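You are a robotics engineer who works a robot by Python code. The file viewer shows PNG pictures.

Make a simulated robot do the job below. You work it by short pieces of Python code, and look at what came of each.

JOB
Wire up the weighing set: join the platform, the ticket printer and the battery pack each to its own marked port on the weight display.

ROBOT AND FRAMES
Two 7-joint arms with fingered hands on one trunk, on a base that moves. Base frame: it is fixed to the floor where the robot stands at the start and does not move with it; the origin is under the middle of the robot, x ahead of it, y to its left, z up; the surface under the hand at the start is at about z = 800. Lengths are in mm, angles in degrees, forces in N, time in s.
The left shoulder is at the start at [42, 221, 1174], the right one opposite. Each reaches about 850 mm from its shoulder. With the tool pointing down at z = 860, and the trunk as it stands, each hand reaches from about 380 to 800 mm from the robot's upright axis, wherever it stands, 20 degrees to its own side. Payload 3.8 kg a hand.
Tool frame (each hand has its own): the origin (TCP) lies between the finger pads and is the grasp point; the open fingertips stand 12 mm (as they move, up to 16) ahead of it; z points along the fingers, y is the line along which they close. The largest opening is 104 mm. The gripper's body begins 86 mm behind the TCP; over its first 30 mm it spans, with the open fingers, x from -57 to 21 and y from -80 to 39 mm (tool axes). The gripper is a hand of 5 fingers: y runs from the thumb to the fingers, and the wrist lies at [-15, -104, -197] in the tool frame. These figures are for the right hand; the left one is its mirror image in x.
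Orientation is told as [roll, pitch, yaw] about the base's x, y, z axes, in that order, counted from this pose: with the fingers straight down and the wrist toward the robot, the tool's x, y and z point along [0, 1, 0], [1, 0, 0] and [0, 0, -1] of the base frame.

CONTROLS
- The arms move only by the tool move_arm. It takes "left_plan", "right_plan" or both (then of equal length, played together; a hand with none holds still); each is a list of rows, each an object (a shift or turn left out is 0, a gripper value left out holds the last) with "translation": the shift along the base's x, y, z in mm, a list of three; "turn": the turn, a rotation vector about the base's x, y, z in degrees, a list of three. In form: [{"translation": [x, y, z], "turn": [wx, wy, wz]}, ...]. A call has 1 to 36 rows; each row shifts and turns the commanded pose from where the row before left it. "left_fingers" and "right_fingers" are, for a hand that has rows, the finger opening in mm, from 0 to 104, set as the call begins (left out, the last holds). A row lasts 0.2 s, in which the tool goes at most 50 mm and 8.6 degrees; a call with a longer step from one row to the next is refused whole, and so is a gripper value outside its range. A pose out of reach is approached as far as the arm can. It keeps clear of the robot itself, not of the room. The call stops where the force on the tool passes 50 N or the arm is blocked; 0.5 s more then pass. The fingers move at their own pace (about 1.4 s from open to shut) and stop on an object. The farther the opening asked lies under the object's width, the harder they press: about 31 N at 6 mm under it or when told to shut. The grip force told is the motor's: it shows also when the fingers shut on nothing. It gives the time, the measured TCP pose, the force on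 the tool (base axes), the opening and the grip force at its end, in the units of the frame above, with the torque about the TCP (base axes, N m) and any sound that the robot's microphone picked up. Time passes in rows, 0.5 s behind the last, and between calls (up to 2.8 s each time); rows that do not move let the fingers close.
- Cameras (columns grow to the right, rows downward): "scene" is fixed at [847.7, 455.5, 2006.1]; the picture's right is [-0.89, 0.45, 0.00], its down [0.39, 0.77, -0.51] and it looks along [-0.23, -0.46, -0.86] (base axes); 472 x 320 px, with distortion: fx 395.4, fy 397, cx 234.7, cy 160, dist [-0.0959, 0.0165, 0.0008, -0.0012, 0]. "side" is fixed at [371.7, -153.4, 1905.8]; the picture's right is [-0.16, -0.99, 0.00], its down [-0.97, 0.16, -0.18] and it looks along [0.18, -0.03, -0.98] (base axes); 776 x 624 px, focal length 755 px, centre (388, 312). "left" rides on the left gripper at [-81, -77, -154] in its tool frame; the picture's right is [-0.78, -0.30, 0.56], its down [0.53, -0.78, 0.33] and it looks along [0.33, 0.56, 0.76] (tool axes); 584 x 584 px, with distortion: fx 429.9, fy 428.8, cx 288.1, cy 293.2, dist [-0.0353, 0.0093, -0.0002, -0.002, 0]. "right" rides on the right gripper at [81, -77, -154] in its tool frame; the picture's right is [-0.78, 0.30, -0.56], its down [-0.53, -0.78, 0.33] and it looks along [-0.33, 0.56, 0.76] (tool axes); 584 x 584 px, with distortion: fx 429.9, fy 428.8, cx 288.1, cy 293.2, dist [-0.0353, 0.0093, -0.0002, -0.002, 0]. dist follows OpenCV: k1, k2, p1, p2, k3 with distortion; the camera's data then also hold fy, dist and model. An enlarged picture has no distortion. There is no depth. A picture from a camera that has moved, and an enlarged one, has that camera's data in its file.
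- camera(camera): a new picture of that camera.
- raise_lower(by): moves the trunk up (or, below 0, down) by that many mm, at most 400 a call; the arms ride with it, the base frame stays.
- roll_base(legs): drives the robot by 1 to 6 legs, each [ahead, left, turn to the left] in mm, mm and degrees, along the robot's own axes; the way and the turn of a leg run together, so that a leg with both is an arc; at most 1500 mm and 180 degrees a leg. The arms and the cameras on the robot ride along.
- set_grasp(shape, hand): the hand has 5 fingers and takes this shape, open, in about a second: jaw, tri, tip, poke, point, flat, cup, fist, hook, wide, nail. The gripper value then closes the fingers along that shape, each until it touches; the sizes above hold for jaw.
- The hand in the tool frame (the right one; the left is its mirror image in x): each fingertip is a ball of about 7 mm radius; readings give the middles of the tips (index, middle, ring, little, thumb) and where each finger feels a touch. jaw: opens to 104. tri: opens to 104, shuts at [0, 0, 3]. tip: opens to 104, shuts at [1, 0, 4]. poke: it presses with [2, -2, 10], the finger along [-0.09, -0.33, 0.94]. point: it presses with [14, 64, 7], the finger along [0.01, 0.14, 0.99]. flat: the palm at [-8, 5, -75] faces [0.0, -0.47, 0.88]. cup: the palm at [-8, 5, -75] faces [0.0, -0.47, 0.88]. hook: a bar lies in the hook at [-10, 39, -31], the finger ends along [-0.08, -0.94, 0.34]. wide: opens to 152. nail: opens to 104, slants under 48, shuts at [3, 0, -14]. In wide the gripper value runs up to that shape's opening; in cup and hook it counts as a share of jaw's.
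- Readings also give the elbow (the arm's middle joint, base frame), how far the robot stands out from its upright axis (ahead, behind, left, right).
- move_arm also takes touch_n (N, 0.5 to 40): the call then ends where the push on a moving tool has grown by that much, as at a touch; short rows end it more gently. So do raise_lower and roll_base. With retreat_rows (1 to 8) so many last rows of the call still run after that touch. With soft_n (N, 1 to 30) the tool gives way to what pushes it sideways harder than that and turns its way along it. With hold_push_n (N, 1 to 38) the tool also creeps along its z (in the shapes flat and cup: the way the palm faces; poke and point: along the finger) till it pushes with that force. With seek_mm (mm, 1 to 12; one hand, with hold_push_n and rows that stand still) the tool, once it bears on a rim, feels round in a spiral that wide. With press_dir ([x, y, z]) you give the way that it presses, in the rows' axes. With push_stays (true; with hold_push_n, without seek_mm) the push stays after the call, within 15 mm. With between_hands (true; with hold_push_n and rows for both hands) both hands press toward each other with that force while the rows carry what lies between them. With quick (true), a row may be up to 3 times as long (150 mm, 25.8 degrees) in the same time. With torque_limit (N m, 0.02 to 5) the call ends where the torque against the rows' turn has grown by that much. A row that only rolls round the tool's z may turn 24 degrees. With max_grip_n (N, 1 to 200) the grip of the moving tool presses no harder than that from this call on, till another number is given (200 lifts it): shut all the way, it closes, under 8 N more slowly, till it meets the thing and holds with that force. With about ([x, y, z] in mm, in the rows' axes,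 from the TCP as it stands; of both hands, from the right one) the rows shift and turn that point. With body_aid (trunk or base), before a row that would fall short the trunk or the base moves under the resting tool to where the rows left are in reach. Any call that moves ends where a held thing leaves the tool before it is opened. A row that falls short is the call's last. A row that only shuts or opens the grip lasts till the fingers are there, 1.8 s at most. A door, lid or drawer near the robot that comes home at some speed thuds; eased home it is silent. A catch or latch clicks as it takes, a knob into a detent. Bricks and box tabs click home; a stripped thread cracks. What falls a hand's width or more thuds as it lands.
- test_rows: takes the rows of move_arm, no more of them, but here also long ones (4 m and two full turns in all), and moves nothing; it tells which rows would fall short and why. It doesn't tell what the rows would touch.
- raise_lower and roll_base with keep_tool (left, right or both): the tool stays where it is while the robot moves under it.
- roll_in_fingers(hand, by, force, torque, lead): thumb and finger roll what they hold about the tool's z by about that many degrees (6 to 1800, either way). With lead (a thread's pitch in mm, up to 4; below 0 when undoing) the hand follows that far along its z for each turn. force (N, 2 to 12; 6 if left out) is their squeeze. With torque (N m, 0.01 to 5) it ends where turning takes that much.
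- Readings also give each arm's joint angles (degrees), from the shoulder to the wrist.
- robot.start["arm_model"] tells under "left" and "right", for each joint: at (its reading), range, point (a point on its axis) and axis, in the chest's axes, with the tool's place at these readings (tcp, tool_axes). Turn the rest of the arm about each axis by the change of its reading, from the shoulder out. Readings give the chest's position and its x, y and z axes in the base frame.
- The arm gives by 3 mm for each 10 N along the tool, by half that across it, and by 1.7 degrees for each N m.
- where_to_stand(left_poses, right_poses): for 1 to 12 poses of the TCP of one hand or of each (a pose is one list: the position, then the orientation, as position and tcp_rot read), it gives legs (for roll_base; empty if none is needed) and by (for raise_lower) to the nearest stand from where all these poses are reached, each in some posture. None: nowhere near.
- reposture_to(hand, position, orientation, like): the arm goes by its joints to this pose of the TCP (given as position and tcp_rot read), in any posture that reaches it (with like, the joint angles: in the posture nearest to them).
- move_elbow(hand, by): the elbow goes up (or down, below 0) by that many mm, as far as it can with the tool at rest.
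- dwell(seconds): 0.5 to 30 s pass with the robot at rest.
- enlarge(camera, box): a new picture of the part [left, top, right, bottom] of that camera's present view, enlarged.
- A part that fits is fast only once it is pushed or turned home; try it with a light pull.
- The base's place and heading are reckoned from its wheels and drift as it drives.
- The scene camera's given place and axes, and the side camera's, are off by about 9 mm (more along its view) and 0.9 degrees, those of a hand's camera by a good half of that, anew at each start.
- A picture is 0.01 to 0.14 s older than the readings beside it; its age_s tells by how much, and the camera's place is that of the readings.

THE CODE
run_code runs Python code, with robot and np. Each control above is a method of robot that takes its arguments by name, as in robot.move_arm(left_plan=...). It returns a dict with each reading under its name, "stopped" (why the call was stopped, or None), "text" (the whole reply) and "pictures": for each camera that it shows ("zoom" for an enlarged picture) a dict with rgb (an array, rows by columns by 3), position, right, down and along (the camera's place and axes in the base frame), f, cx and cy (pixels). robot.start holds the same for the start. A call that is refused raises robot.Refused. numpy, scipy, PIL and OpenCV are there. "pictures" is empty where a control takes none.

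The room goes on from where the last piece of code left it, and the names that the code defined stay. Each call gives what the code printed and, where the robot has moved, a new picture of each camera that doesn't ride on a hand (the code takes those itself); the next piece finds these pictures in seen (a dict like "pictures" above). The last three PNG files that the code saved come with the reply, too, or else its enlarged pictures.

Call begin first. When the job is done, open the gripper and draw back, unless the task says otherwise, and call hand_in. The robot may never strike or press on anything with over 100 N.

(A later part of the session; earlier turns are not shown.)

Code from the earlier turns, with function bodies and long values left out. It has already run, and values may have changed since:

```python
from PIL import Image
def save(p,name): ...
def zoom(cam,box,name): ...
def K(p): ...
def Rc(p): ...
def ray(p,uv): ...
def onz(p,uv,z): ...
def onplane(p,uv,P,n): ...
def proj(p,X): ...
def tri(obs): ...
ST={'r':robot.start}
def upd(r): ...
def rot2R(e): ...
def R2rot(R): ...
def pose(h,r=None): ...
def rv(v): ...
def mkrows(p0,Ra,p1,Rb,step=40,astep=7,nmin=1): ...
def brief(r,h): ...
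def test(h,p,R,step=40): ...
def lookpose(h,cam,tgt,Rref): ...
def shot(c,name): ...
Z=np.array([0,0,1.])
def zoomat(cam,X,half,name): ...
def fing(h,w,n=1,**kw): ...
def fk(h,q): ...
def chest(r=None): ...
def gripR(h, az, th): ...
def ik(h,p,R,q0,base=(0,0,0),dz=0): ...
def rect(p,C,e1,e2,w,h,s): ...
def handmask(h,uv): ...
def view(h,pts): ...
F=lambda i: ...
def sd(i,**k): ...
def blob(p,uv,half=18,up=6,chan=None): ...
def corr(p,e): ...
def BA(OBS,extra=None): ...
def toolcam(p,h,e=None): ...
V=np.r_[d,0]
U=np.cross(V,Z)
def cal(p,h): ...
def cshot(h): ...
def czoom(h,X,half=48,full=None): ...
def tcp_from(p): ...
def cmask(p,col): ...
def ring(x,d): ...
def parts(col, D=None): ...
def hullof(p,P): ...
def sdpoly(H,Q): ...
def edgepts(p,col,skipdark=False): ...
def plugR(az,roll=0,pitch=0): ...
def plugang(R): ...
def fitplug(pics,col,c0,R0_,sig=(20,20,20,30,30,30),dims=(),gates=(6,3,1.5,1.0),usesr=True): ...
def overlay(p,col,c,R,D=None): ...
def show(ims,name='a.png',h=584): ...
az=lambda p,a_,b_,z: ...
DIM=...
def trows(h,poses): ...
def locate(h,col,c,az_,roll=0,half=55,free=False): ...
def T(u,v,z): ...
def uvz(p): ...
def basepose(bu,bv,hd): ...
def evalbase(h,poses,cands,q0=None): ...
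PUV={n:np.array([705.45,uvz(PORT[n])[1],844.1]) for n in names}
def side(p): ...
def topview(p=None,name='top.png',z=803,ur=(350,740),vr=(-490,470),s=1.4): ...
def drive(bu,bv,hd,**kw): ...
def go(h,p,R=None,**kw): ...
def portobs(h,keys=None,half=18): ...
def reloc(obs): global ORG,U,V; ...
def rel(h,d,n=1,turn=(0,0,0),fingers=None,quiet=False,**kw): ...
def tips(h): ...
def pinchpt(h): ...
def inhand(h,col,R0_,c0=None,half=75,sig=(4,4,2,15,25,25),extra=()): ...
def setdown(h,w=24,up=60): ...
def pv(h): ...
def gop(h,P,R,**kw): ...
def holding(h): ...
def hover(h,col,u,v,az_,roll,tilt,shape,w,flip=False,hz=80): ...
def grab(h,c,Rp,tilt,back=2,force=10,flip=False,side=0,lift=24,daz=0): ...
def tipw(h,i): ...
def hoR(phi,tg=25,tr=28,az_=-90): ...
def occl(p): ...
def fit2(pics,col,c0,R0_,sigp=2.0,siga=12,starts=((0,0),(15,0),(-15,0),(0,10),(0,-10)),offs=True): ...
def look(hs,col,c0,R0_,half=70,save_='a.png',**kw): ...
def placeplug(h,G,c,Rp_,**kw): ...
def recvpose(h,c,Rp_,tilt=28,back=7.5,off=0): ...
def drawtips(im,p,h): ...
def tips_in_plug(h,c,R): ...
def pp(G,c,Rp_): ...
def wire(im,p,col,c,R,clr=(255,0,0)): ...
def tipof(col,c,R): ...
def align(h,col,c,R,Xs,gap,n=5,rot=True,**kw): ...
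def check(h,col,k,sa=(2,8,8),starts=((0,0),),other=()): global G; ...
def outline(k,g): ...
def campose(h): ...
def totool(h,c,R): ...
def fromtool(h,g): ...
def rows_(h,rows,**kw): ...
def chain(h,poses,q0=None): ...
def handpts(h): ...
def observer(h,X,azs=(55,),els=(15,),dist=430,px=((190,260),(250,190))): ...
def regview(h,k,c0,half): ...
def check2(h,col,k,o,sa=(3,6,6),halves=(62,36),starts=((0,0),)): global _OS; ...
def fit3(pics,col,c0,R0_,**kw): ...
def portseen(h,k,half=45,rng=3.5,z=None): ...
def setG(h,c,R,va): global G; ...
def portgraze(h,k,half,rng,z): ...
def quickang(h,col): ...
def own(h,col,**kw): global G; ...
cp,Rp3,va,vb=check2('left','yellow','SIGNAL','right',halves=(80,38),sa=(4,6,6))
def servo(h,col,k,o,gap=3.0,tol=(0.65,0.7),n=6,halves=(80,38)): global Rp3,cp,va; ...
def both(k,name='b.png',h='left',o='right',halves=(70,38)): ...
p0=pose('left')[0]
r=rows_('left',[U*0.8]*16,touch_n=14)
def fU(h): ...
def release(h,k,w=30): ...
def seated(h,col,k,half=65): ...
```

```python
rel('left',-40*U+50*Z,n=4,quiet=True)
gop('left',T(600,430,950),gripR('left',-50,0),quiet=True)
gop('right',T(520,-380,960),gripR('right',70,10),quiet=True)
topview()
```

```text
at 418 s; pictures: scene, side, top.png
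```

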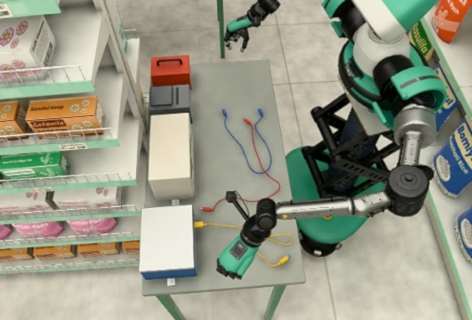

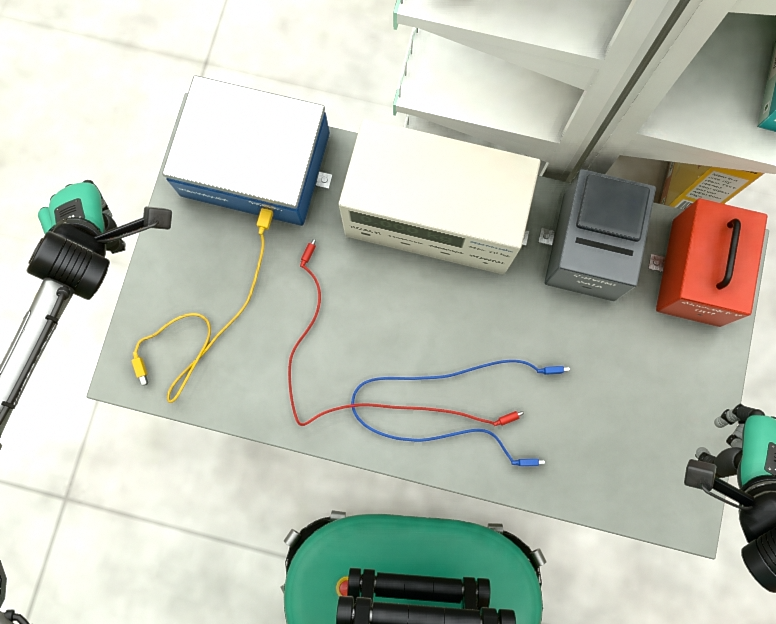

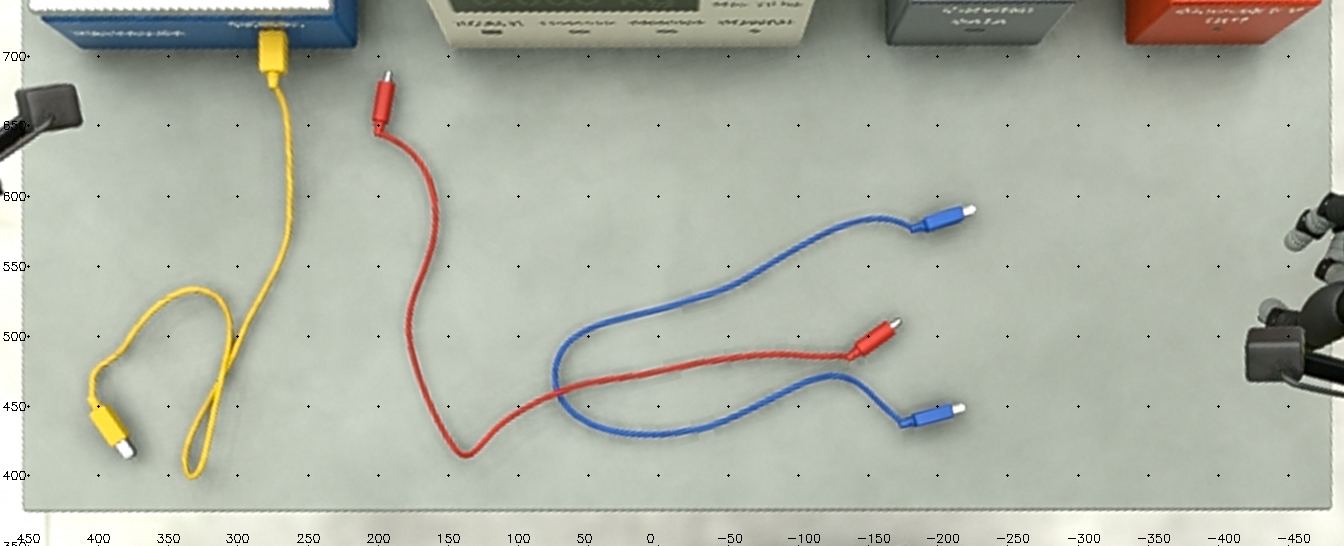

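```python
chain('left',[(T(684,-6,846),gripR('left',0,28)),(T(684,114,846),gripR('left',0,28)),(T(684,-66,846),gripR('left',0,28))])
c,Rp,z=hover('right','blue',584,-203,-73,90,25,'tip',24,flip=True)
ok=grab('right',c,Rp,25,back=-6.5,force=14,flip=True)
cp,Rp2,pics,ims=look(['right'],'blue',c+24*Z,Rp); G=totool('right',cp,Rp2); tips_in_plug('right',cp,Rp2)
show([overlay(z,'blue',c,Rp),ims[0]])
```

```text
left [684.  -6. 846.] [ 65.4  -2.  -69.4  58.2   8.2 -99.  140.6] err 0.0 margin 16
left [684. 114. 846.] [ 49.3   6.4 -41.8  71.4 -13.6 -94.9 120.4] err 0.0 margin 20
left [684. -66. 846.] [ 68.6 -13.3 -72.7  45.2  10.5 -97.2 143.8] err 0.0 margin 10
plug [ 580.6 -201.6  808.4] [-72.4  90.    0. ] rms 0.13
touch True [None, None, None, None, [-6.0, -21.7, 11.4]]
tips tool [[-0.4, 18.4, 4.6], [0.8, -20.4, 2.6]] world [ 601.6 -201.6  808.3] [ 564.6 -213.   810.7]
tips tool [[2.0, 10.2, 3.9], [0.1, -9.4, 3.6]] world [ 592.9 -202.3  810.3] [ 574.8 -210.   809.8]
right t 428.8 pos [459.4, -416.4, 837.6] rot [25.0, 0.1, -5.2] F [-0.6, 0.0, 0.2] T [0.0, -0.01, 0.0] w 4.8 g 6.6 J [57.1, 66.2, -72.3, 109.9, -118.5, 34.6, -131.4] stop: None
   right_touch [[0.6, 4.5, 4.0], None, None, None, [1.7, -5.5, 2.5]]
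tips tool [[1.1, 10.5, 3.8], [0.1, -9.4, 3.6]] world [ 593.2 -202.4  834.6] [ 574.5 -209.3  834.4]
holding True
seen [ 581.1 -201.4  831.6] [-69.1  88.8   1. ] (80, 0.16, [0.0, -0.9, -0.6, -1.2, 3.3, 1.0])
right tips in plug frame [  5.3   3.2 -10.9] [5.1 2.5 9. ] mid [ 5.2  2.9 -0.9]
at 429 s; pictures: scene, side, a.png
```

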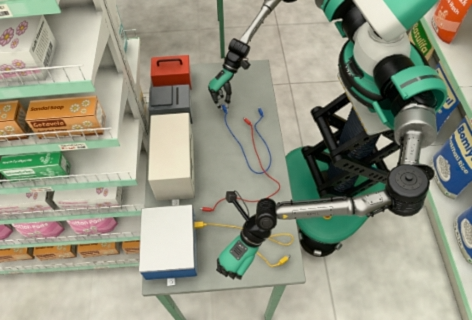

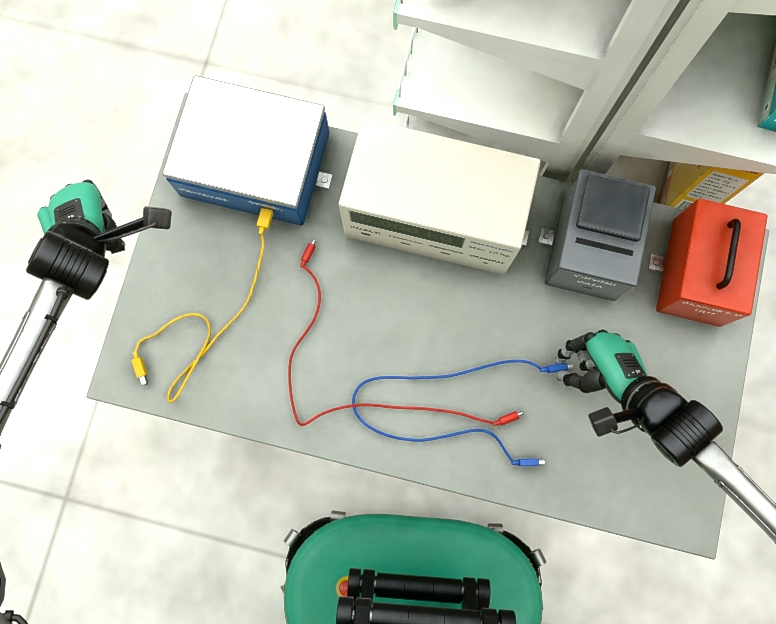

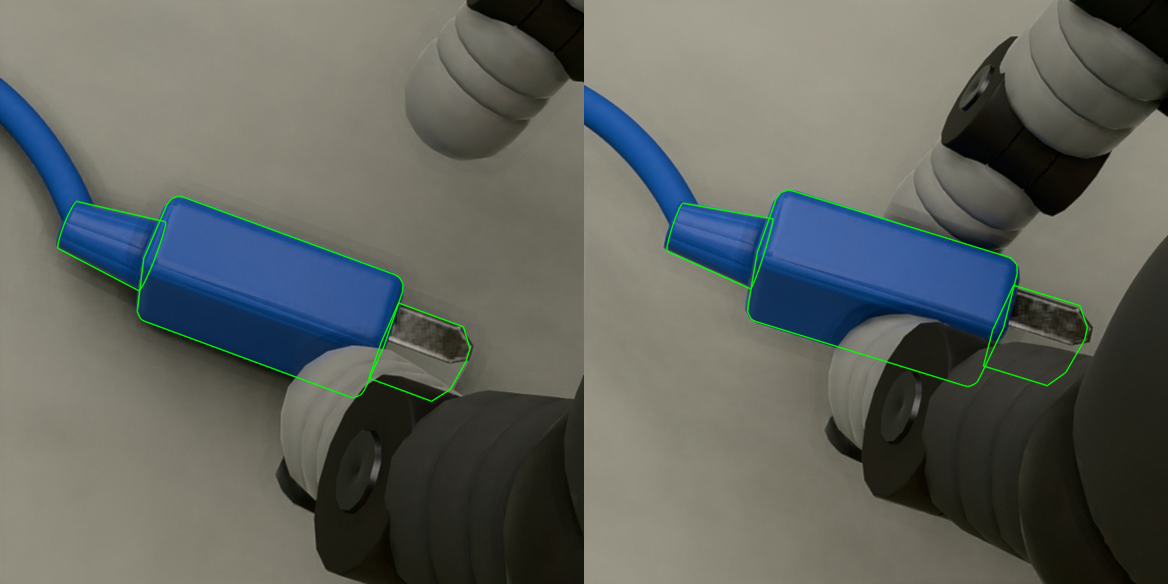

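```python
def ho_approach(col,Hc,HR,w=32):
    global G,cp,Rp2
    placeplug('right',G,Hc,HR,step=15,astep=5,quiet=True)
    P,R=recvpose('left',Hc,HR,off=110); go('left',P+30*V,R,fing=w,quiet=True); upd(robot.dwell(seconds=1))
    cp,Rp2,pics,ims=look(['right'],col,*fromtool('right',G),save_=None,siga=np.array([3,12,12])); G=totool('right',cp,Rp2)
    P,R=recvpose('left',cp,Rp2,off=40); go('left',P,R,step=15,quiet=True); upd(robot.dwell(seconds=0.7))
    cp,Rp2,pics,ims=look(['left','right'],col,cp,Rp2,starts=((0,0),),siga=np.array([3,8,8]))
    G=totool('right',cp,Rp2)
    P,R=recvpose('left',cp,Rp2,off=0); r=go('left',P,R,step=5,touch_n=4); upd(robot.dwell(seconds=0.7))
    ho_view(col)
def ho_view(col):
    global cp,Rp2,o_
    cp,Rp2,pics,ims=look(['left','right'],col,cp,Rp2,starts=((0,0),),half=85,siga=np.array([1,4,4]),save_=None)
    for im,p in zip(ims,pics): drawtips(im,p,'left')
    show(ims,'b.png'); o_=tips_in_plug('left',cp,Rp2); tips_in_plug('right',cp,Rp2)
gop('left',T(520,250,970),gripR('left',-80,20),quiet=True)
placeplug('right',G,T(570,-160,870),plugR(-72,90),step=15,quiet=True)
ho_approach('blue',T(555,-100,885),plugR(-78,50))
```

```text
seen [554.2 -99.2 886.1] [-81.   50.7   3.1] (78, 0.11, [-0.5, -0.8, -0.6, 0.7, -4.1, 0.2])
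seen [ 556.6 -100.1  887.2] [-79.4  52.2   2.2] (159, 0.15, [1.3, 2.2, -1.0, 1.5, 1.8, 0.2, -1.7, 1.4, 0.1])
left t 441.8 pos [475.8, -297.5, 888.1] rot [-31.8, -52.6, -9.0] F [-0.1, 0.5, 0.2] T [0.02, -0.02, 0.02] w 31.9 g 0.1 J [70.6, 31.5, -112.9, 110.4, -48.0, -73.5, 134.4] stop: None
   right_touch [[0.9, 4.8, 4.0], None, None, None, [0.9, -5.3, 3.5]]
seen [556.3 -99.7 886.7] [-79.7  51.5   2.5] (96, 0.18, [-0.5, -0.5, -0.1, -0.7, -0.4, 0.0, -1.4, 1.0, 0.7])
left tips in plug frame [-5.8 24.  -1.4] [ -7.5 -24.3  -0.8] mid [-6.6 -0.2 -1.1]
right tips in plug frame [  5.2   0.5 -10.2] [5.3 1.7 9.5] mid [ 5.3  1.1 -0.3]
at 443 s; pictures: scene, side, a.png, b.png
```

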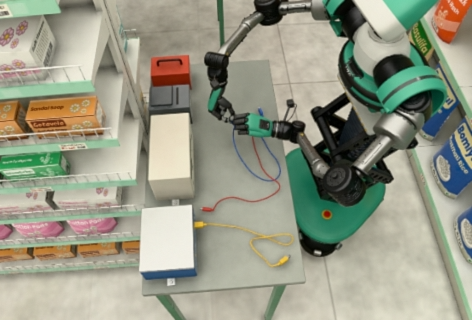

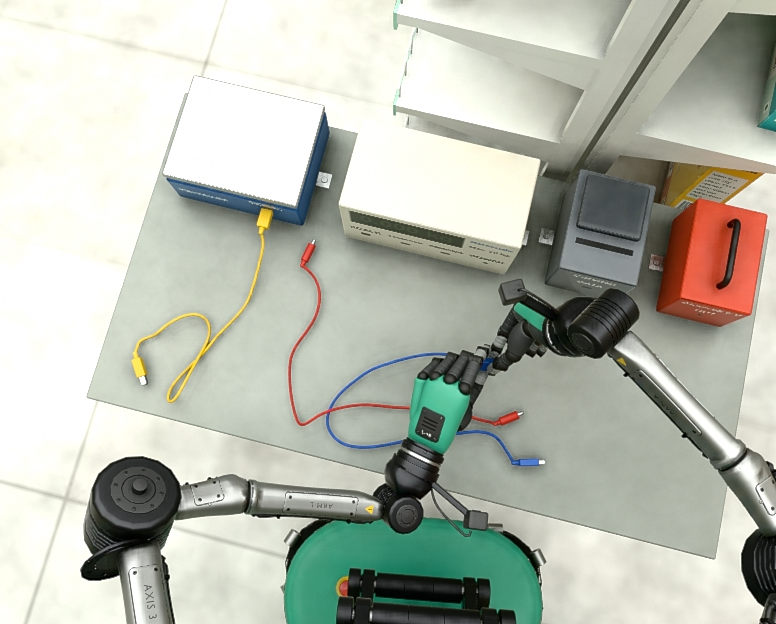

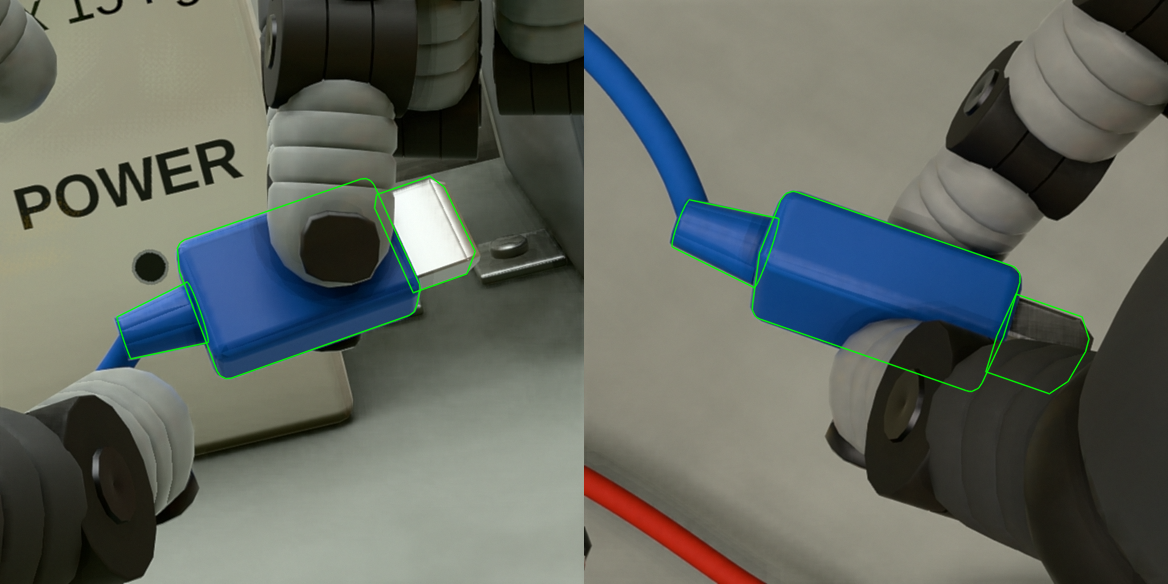

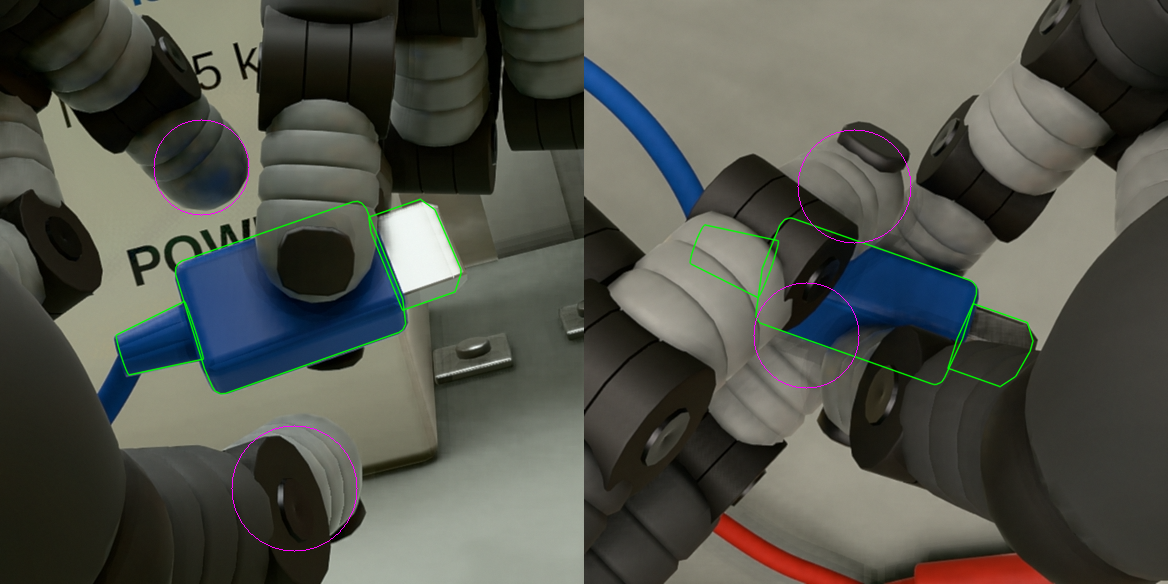

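```python
def ho_close(col,force=14):
    global G,cp,Rp3
    r=rel('left',[0,0,0],n=7,fingers=0,max_grip_n=force); assert holding('left')
    r=rel('right',[0,0,0],n=3,fingers=28,quiet=True)
    P,R=pose('right'); rel('right',-R[:,2]*35,n=4,quiet=True); upd(robot.dwell(seconds=1.5)); brief(ST['r'],'left')
    cp,Rp3,pics,ims=look(['left','right'],col,cp,Rp2,half=75,siga=np.array([4,10,10])); tips_in_plug('left',cp,Rp3); G=totool('left',cp,Rp3); print(G[0])
rel('left',0.9*Rp2[:,2]-0.6*Rp2[:,0],n=2,quiet=True); upd(robot.dwell(seconds=0.7)); ho_view('blue')
m=(o_[0]+o_[1])/2
if abs(m[2])<1.2 and -9.5<m[0]<-5.5: ho_close('blue')
```

```text
seen [556.1 -98.9 885.8] [-79.5  51.2   2.3] (94, 0.22, [-0.8, -0.7, -0.5, -0.3, 0.3, 0.0, -1.8, 0.6, 0.6])
left tips in plug frame [-5.8 25.4 -0.2] [ -7.5 -22.9   0.2] mid [-6.6  1.2 -0. ]
right tips in plug frame [ 6.1  1.2 -9.6] [ 6.1  2.4 10.1] mid [6.1 1.8 0.2]
left t 446.3 pos [475.7, -296.8, 888.7] rot [-31.9, -52.5, -9.1] F [-0.1, 0.1, -0.4] T [0.0, 0.03, -0.02] w 11.6 g 14.1 J [70.5, 31.6, -112.8, 110.6, -47.9, -73.5, 134.3] stop: None
   left_touch [[0.4, 8.8, 4.5], None, None, None, [-0.2, -9.3, 3.1]]
   right_touch [[2.2, 5.5, 3.7], None, None, None, [0.7, -5.3, 3.1]]
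left t 451.0 pos [475.8, -296.9, 889.0] rot [-31.9, -52.4, -9.0] F [-0.4, -0.7, -1.0] T [-0.05, -0.02, -0.02] w 11.5 g 14.1 J [70.5, 31.6, -112.8, 110.7, -47.9, -73.5, 134.3] stop: None
   left_touch [[0.1, 7.9, 4.2], None, None, None, [0.0, -8.3, 3.1]]
seen [556.6 -98.8 887.2] [-80.8  52.1   1. ] (103, 0.21, [0.0, 1.4, 0.4, 0.8, -0.2, -1.9, -1.9, -0.3, 0.6])
left tips in plug frame [-6.1 13.2 -0.4] [ -5.8 -14.    0.7] mid [-6.  -0.4  0.1]
[-5.   0.1  6.7]
at 451 s; pictures: scene, side, b.png, a.png
```

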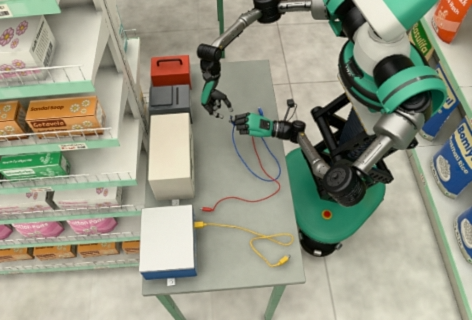

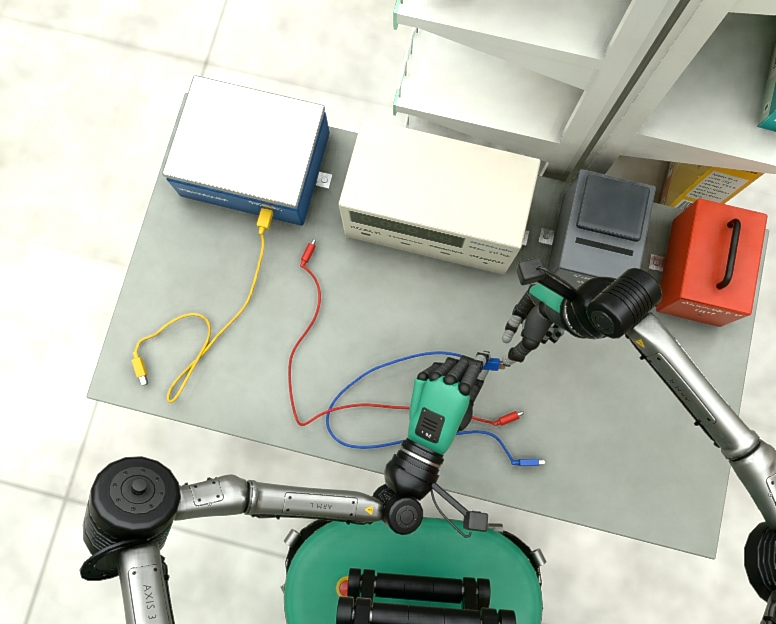

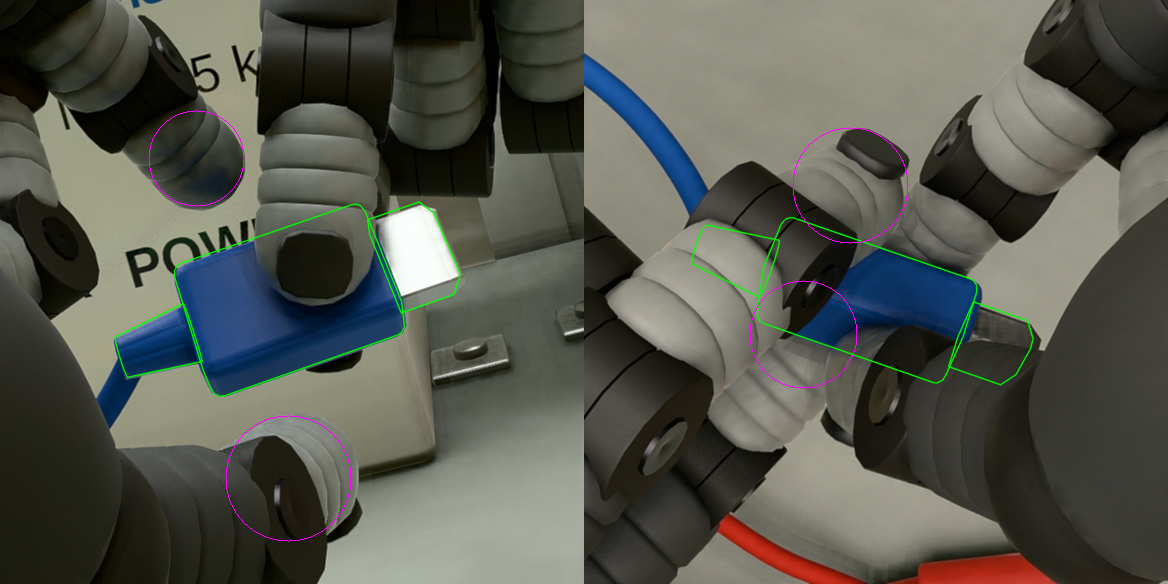

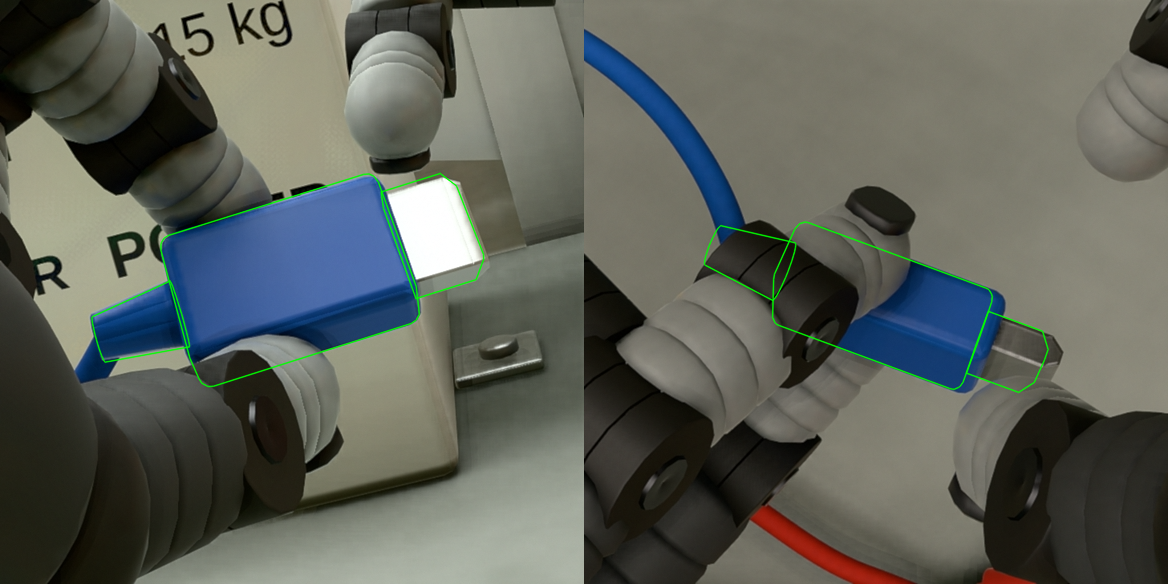

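```python
P,R=pose('right'); go('right',P-110*V+20*Z-20*U,quiet=True)
RO=rot2R([-5.2,-24.5,20]); PO=T(570,-350,940)
trows('right',[(PO,RO)]); go('right',PO,RO,step=25)
way=[(T(560,-70,885),plugR(-72,0)),(T(590,-30,880),plugR(-35,0)),(T(630,-6,860),plugR(0,0)),(T(665,-6,844),plugR(0,0))]
trows('left',[pp(G,*w) for w in way+[(T(692,-6,844),plugR(0,0))]])
for w in way:
    r=placeplug('left',G,*w,step=15,astep=5,quiet=True)
    if r['stopped']: break
brief(r,'left'); upd(robot.dwell(seconds=1.5))
cp,Rp3=own('left','blue'); tips_in_plug('left',cp,Rp3)
show([cshot('left')['rgb'],cshot('right')['rgb']],'b.png')
```

```text
every row is in reach
right fingertips at the last pose, as now bent (base frame): [[412.0, -537.0, 944.0], [371.0, -555.0, 981.0], [370.0, -573.0, 988.0], [370.0, -584.0, 994.0], [374.0, -550.0, 927.0]]
right t 455.1 pos [392.1, -544.2, 939.8] rot [-5.0, -24.6, 19.8] F [0.0, 0.4, 0.4] T [-0.03, 0.0, -0.02] w 27.0 g 0.0 J [20.3, 107.1, -40.4, 125.3, -108.8, -2.4, -167.3] stop: None
   left_touch [[0.2, 8.4, 4.6], None, None, None, [-0.7, -8.6, 2.5]]
every row is in reach
left fingertips at the last pose, as now bent (base frame): [[638.0, -257.0, 844.0], [597.0, -259.0, 895.0], [580.0, -254.0, 893.0], [567.0, -250.0, 893.0], [627.0, -282.0, 845.0]]
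left t 462.6 pos [605.0, -259.3, 846.5] rot [-27.8, -0.5, 69.3] F [0.4, -0.5, -0.2] T [0.0, -0.03, -0.02] w 12.1 g 14.1 J [75.9, 2.4, -88.9, 64.5, 29.7, -100.6, 154.1] stop: None
   left_touch [[-3.9, 8.2, 4.4], None, None, None, [-2.2, -9.3, 3.0]]
seen [667.2  -6.8 843.5] [3.1 1.9 3.1] (74, 0.09, [2.9, 0.5, 0.1, 2.0, -3.1, 3.1])
left tips in plug frame [-3.6 12.8  1.1] [ -4.1 -12.7   2.7] mid [-3.8  0.1  1.9]
at 464 s; pictures: scene, side, a.png, b.png
```

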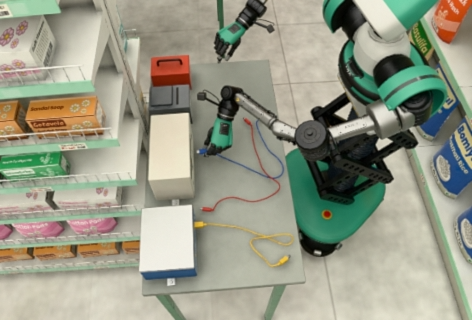

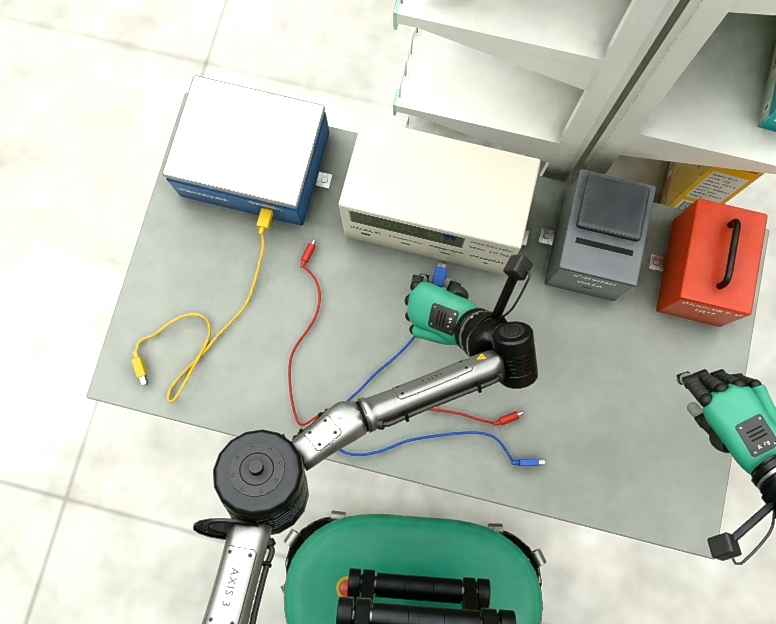

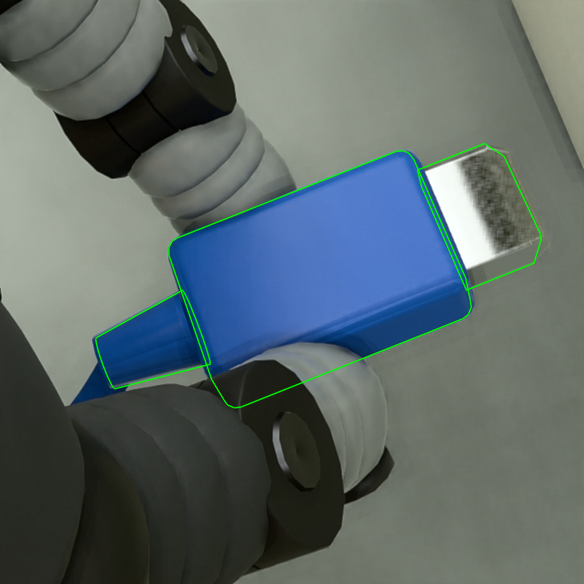

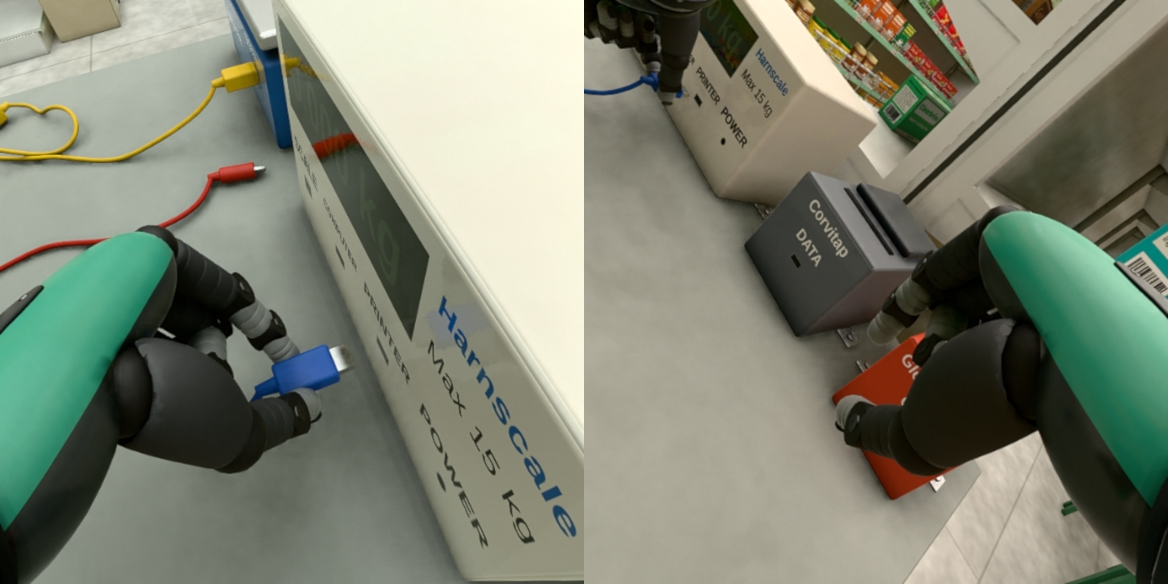

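```python
cp,Rp3,va,vb=check2('left','blue','PRINTER','right',halves=(85,42),sa=(4,8,4)); setG('left',cp,Rp3,va); im0=np.array(Image.open('a.png')); show([im0],'b.png')
```

```text
port PRINTER seen at [704.3  -7.9 844.1] score 4.11
port PRINTER seen at [705.3  -6.1 844.1] score 1.1
plug [3.2 0.2 3.3] ([56, 35], [0.12, 0.24], [0.0, -0.7, 1.7, -1.7, -0.2, 0.0]) tip - port [-14.8   1.2   3.2]
at 464 s; pictures: a.png, b.png
```

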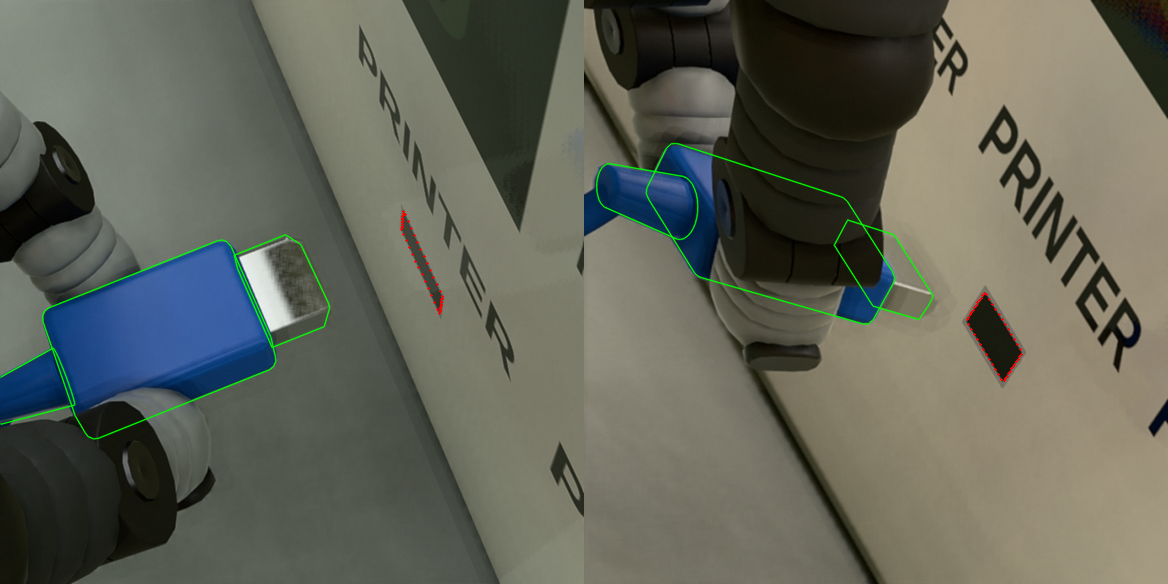

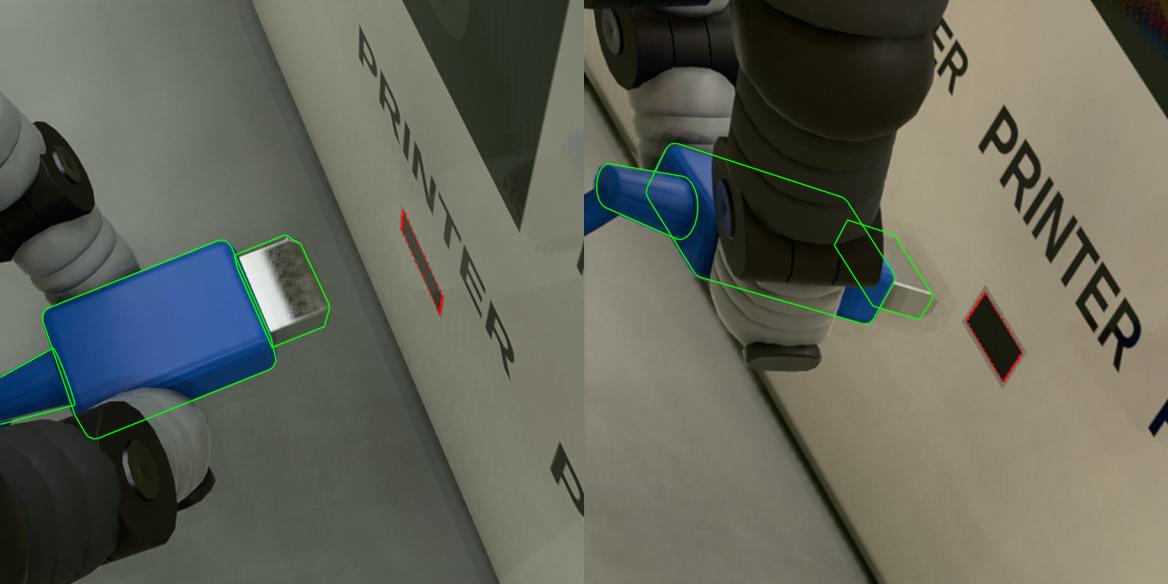

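```python
align('left','blue',cp,Rp3,T(*PUV['PRINTER']),6.0,n=8); upd(robot.dwell(seconds=1))
d=servo('left','blue','PRINTER','right',gap=3.5,tol=(0.55,0.55),halves=(80,40))
if d is not None and np.abs(plugang(Rp3)).max()<5:
    p0=pose('left')[0]
    r=rows_('left',[U*1.0]*int(-d[0]+10),touch_n=5); print('moved',uvz(pose('left')[0])-uvz(p0)); both('PRINTER')
```

```text
align shift [ 8.8 -1.2 -3.2] turn [-0.3  3.3 -3.1]
port PRINTER seen at [704.3  -6.2 844.1] score 4.06
port PRINTER seen at [705.4  -6.1 844.1] score 1.06
plug [-1.7  0.3 -0.4] ([64, 36], [0.12, 0.19], [-0.5, 0.3, -0.9, 0.0, 0.5, -1.8]) tip - port [-6.2 -0.4 -0.9]
port PRINTER seen at [704.1  -6.  844.1] score 3.47
port PRINTER seen at [705.3  -6.1 844. ] score 0.81
plug [-1.6  0.3 -0.5] ([63, 38], [0.14, 0.26], [0.0, -0.1, 0.3, -0.0, -0.0, 0.1]) tip - port [-4.3 -1.6  0.3]
port PRINTER seen at [705.   -6.3 844.1] score 2.34
port PRINTER seen at [705.4  -6.1 844.1] score 0.82
plug [-0.9 -0.9 -0.2] ([63, 36], [0.13, 0.2], [0.2, 0.4, 0.1, -1.2, -0.3, 0.6]) tip - port [-3.5  1.2  0.7]
port PRINTER seen at [703.3  -5.7 844.1] score 2.37
port PRINTER seen at [705.4  -6.1 844.1] score 0.86
plug [-0.8 -1.3 -0.6] ([64, 36], [0.12, 0.22], [-0.0, 0.3, -0.5, -0.4, 0.4, 0.1]) tip - port [-3.1 -0.3 -1.3]
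port PRINTER seen at [703.6  -6.4 844.1] score 3.84
port PRINTER seen at [705.4  -6.1 844.1] score 0.83
plug [-0.2 -7.1 -1.8] ([63, 35], [0.11, 0.3], [0.1, -0.3, 0.6, -5.8, 1.1, 0.7]) tip - port [-3.5  0.4 -1.2]
port PRINTER seen at [703.1  -7.3 844.1] score 2.51
port PRINTER seen at [705.4  -6.1 844.1] score 0.81
plug [-0.9 -4.  -0.8] ([62, 35], [0.11, 0.21], [0.0, 0.1, -0.4, 3.0, -1.0, -0.8]) tip - port [-3.3  1.   0.3]
at 474 s; pictures: scene, side, a.png
```

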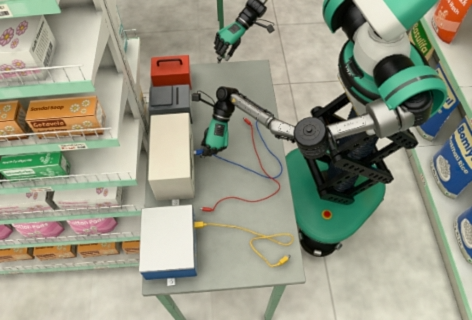

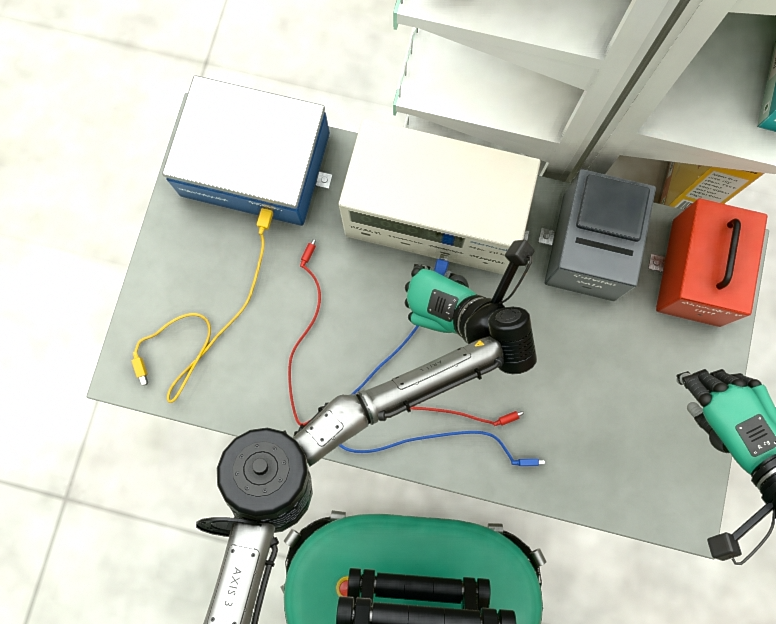

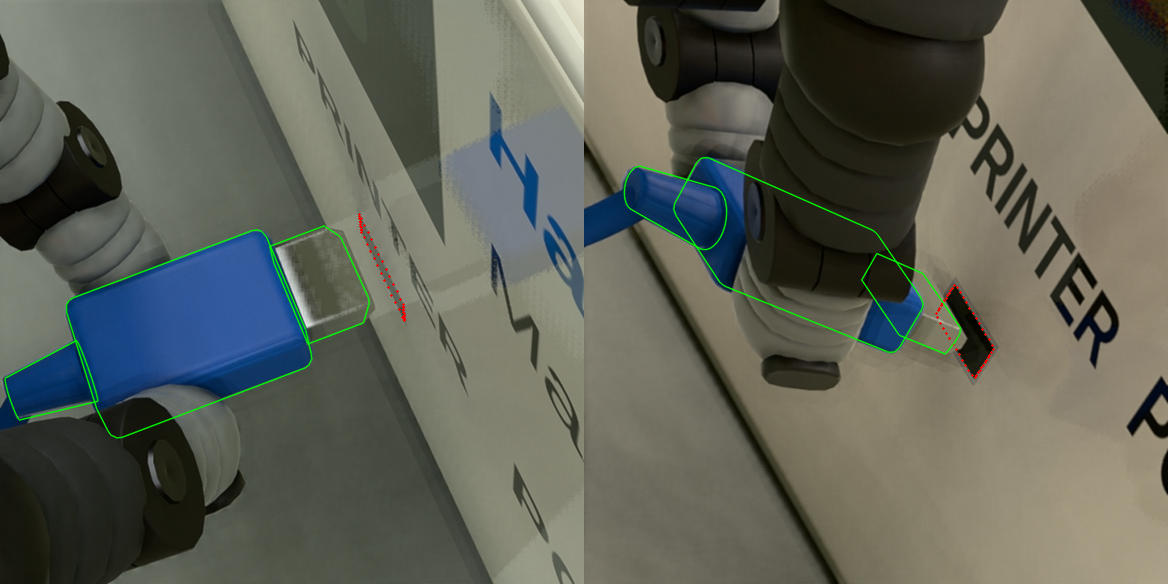

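```python
def servo(h,col,k,o,gap=3.0,tol=(0.8,0.7),n=6,halves=(80,40),gain=0.45):
    global cp,Rp3,va
    for i in range(n):
        cp,Rp3,va,vb=check2(h,col,k,o,halves=halves,sa=(2,6,6)); setG(h,cp,Rp3,va)
        d=tipof(col,cp,Rp3)-T(*PUV[k]); d=np.array([d@U,d@V,d[2]])
        if abs(d[1])<tol[0] and abs(d[2])<tol[1] and d[0]>-gap-2: return d
        g=lambda e:e*gain if abs(e)<1.5 else np.sign(e)*(abs(e)-1.5*(1-gain))
        if i<n-1: rel(h,g(-gap-d[0])*U-g(d[1])*V-g(d[2])*Z,n=3,quiet=True); upd(robot.dwell(seconds=0.5))
    return None
d=servo('left','blue','PRINTER','right',gap=3.0)
if d is not None:
    p0=pose('left')[0]
    r=rows_('left',[U*1.0]*int(-d[0]+10),touch_n=5); print('moved',uvz(pose('left')[0])-uvz(p0)); both('PRINTER')
```

```text
port PRINTER seen at [703.1  -7.4 844.1] score 2.44
port PRINTER seen at [705.4  -6.1 844.1] score 0.81
plug [-1.2 -2.4 -0.4] ([62, 35], [0.12, 0.19], [0.0, -0.0, 0.0, 1.5, -0.4, -0.4]) tip - port [-3.3  0.9  0.5]
port PRINTER seen at [703.6  -6.4 844.1] score 2.87
port PRINTER seen at [705.3  -6.  844.1] score 0.75
plug [-1.  -1.5 -0.4] ([65, 34], [0.14, 0.17], [-0.0, -0.2, 0.3, 1.0, 0.1, 0.0]) tip - port [-3.2 -0.4  1.2]
port PRINTER seen at [702.9  -7.4 844.1] score 2.88
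port PRINTER seen at [705.4  -6.1 844.1] score 0.82
plug [-0.9 -2.4 -0.5] ([62, 36], [0.12, 0.21], [-0.1, 0.2, -0.4, -0.9, 0.1, 0.1]) tip - port [-3.9 -0.3  0. ]
left t 479.6 pos [621.4, -264.1, 845.2] rot [-24.5, -0.4, 66.0] F [-3.0, 1.8, -0.9] T [-0.02, -0.02, 0.02] w 12.1 g 13.7 J [77.6, 0.1, -89.2, 57.6, 32.4, -96.2, 147.3] stop: stopped in row 11 (left hand): the force on the tool changed by as much as was asked; the commanded pose now lies on the row's line, as far along as the tool got
   left_touch [[-3.6, 8.8, 4.4], None, None, None, [-2.2, -8.3, 2.3]]
moved [ 7.   0.6 -1.5]
at 480 s; pictures: scene, side, a.png, b.png
```

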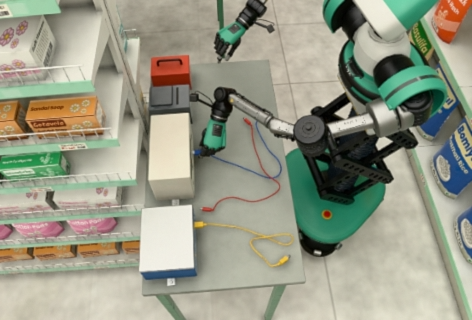

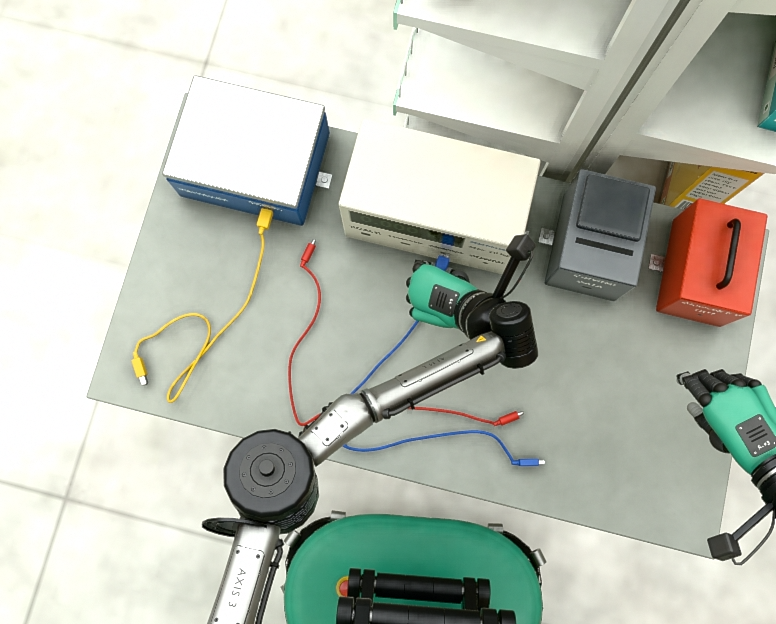

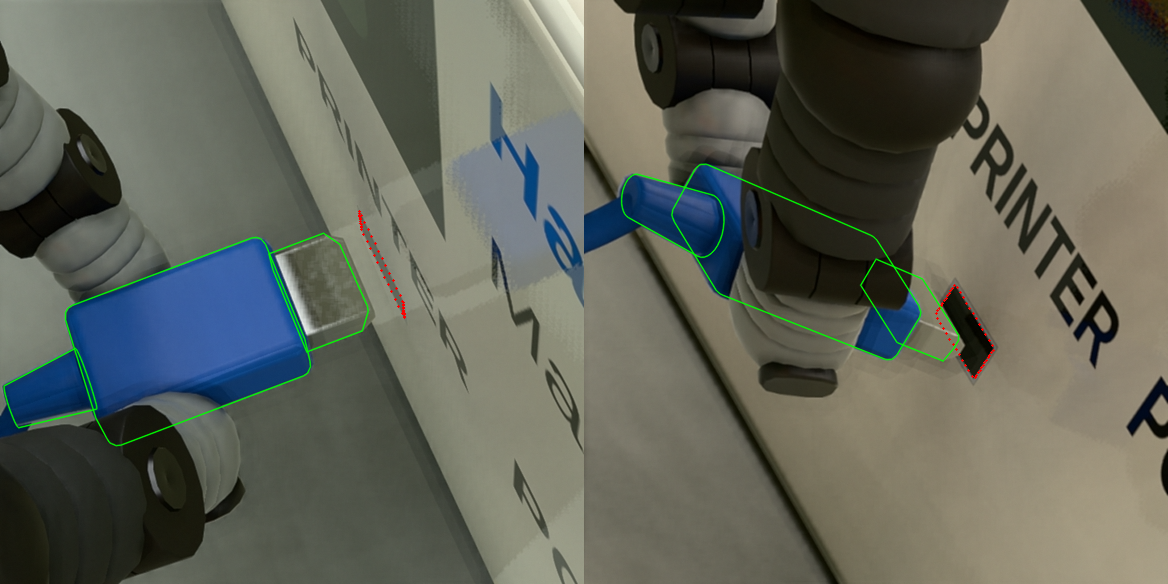

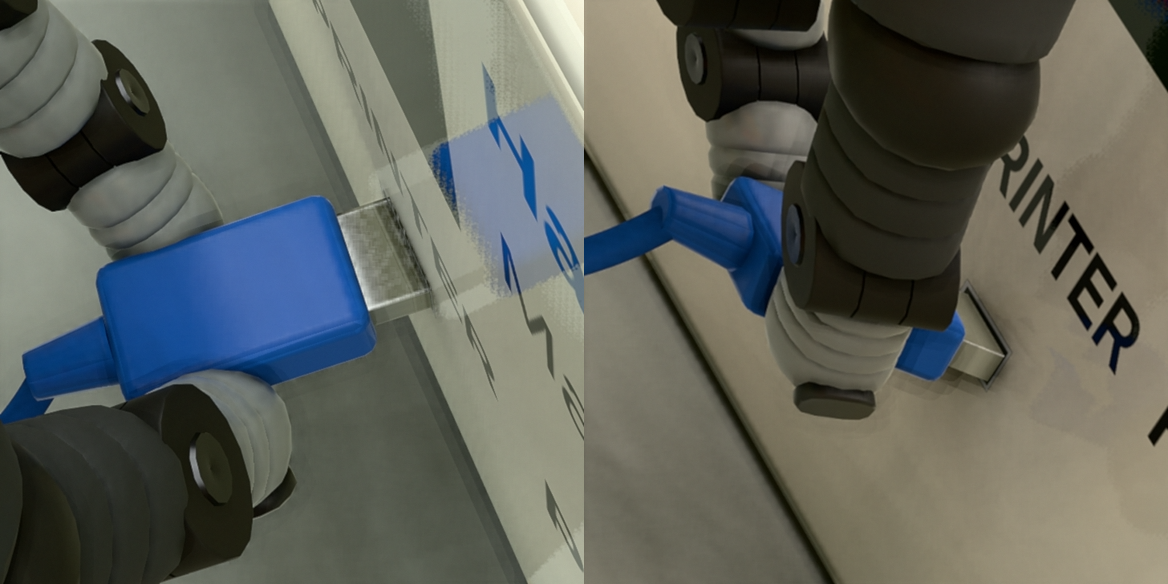

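```python
p0=pose('left')[0]
r=rows_('left',[0.25*Z+0.3*U]*2+[0*V]*2,left_fingers=0,max_grip_n=19)
r=rows_('left',[U*0.8]*16,touch_n=14); print('moved',uvz(pose('left')[0])-uvz(p0)); both('PRINTER')
```

```text
left t 480.6 pos [623.2, -266.3, 846.3] rot [-24.6, -0.4, 66.0] F [-2.1, -0.9, -0.2] T [0.01, -0.01, -0.02] w 11.2 g 19.5 J [77.6, -0.1, -89.2, 57.5, 32.4, -96.1, 147.2] stop: None
   left_touch [[-1.3, 6.9, 2.8], None, None, None, [-1.7, -8.2, 3.2]]
left t 484.1 pos [631.4, -268.5, 847.4] rot [-24.3, -0.4, 66.2] F [-10.3, 5.8, -0.2] T [0.02, 0.05, 0.0] w 11.2 g 18.9 J [77.9, -2.2, -88.7, 52.8, 32.4, -94.5, 145.4] stop: None
   left_touch [[0.5, 9.2, 4.0], None, None, None, [0.8, -8.0, 3.2]]
   heard snap
moved [10.9 -0.2  2.2]
at 484 s; pictures: scene, side, b.png
```

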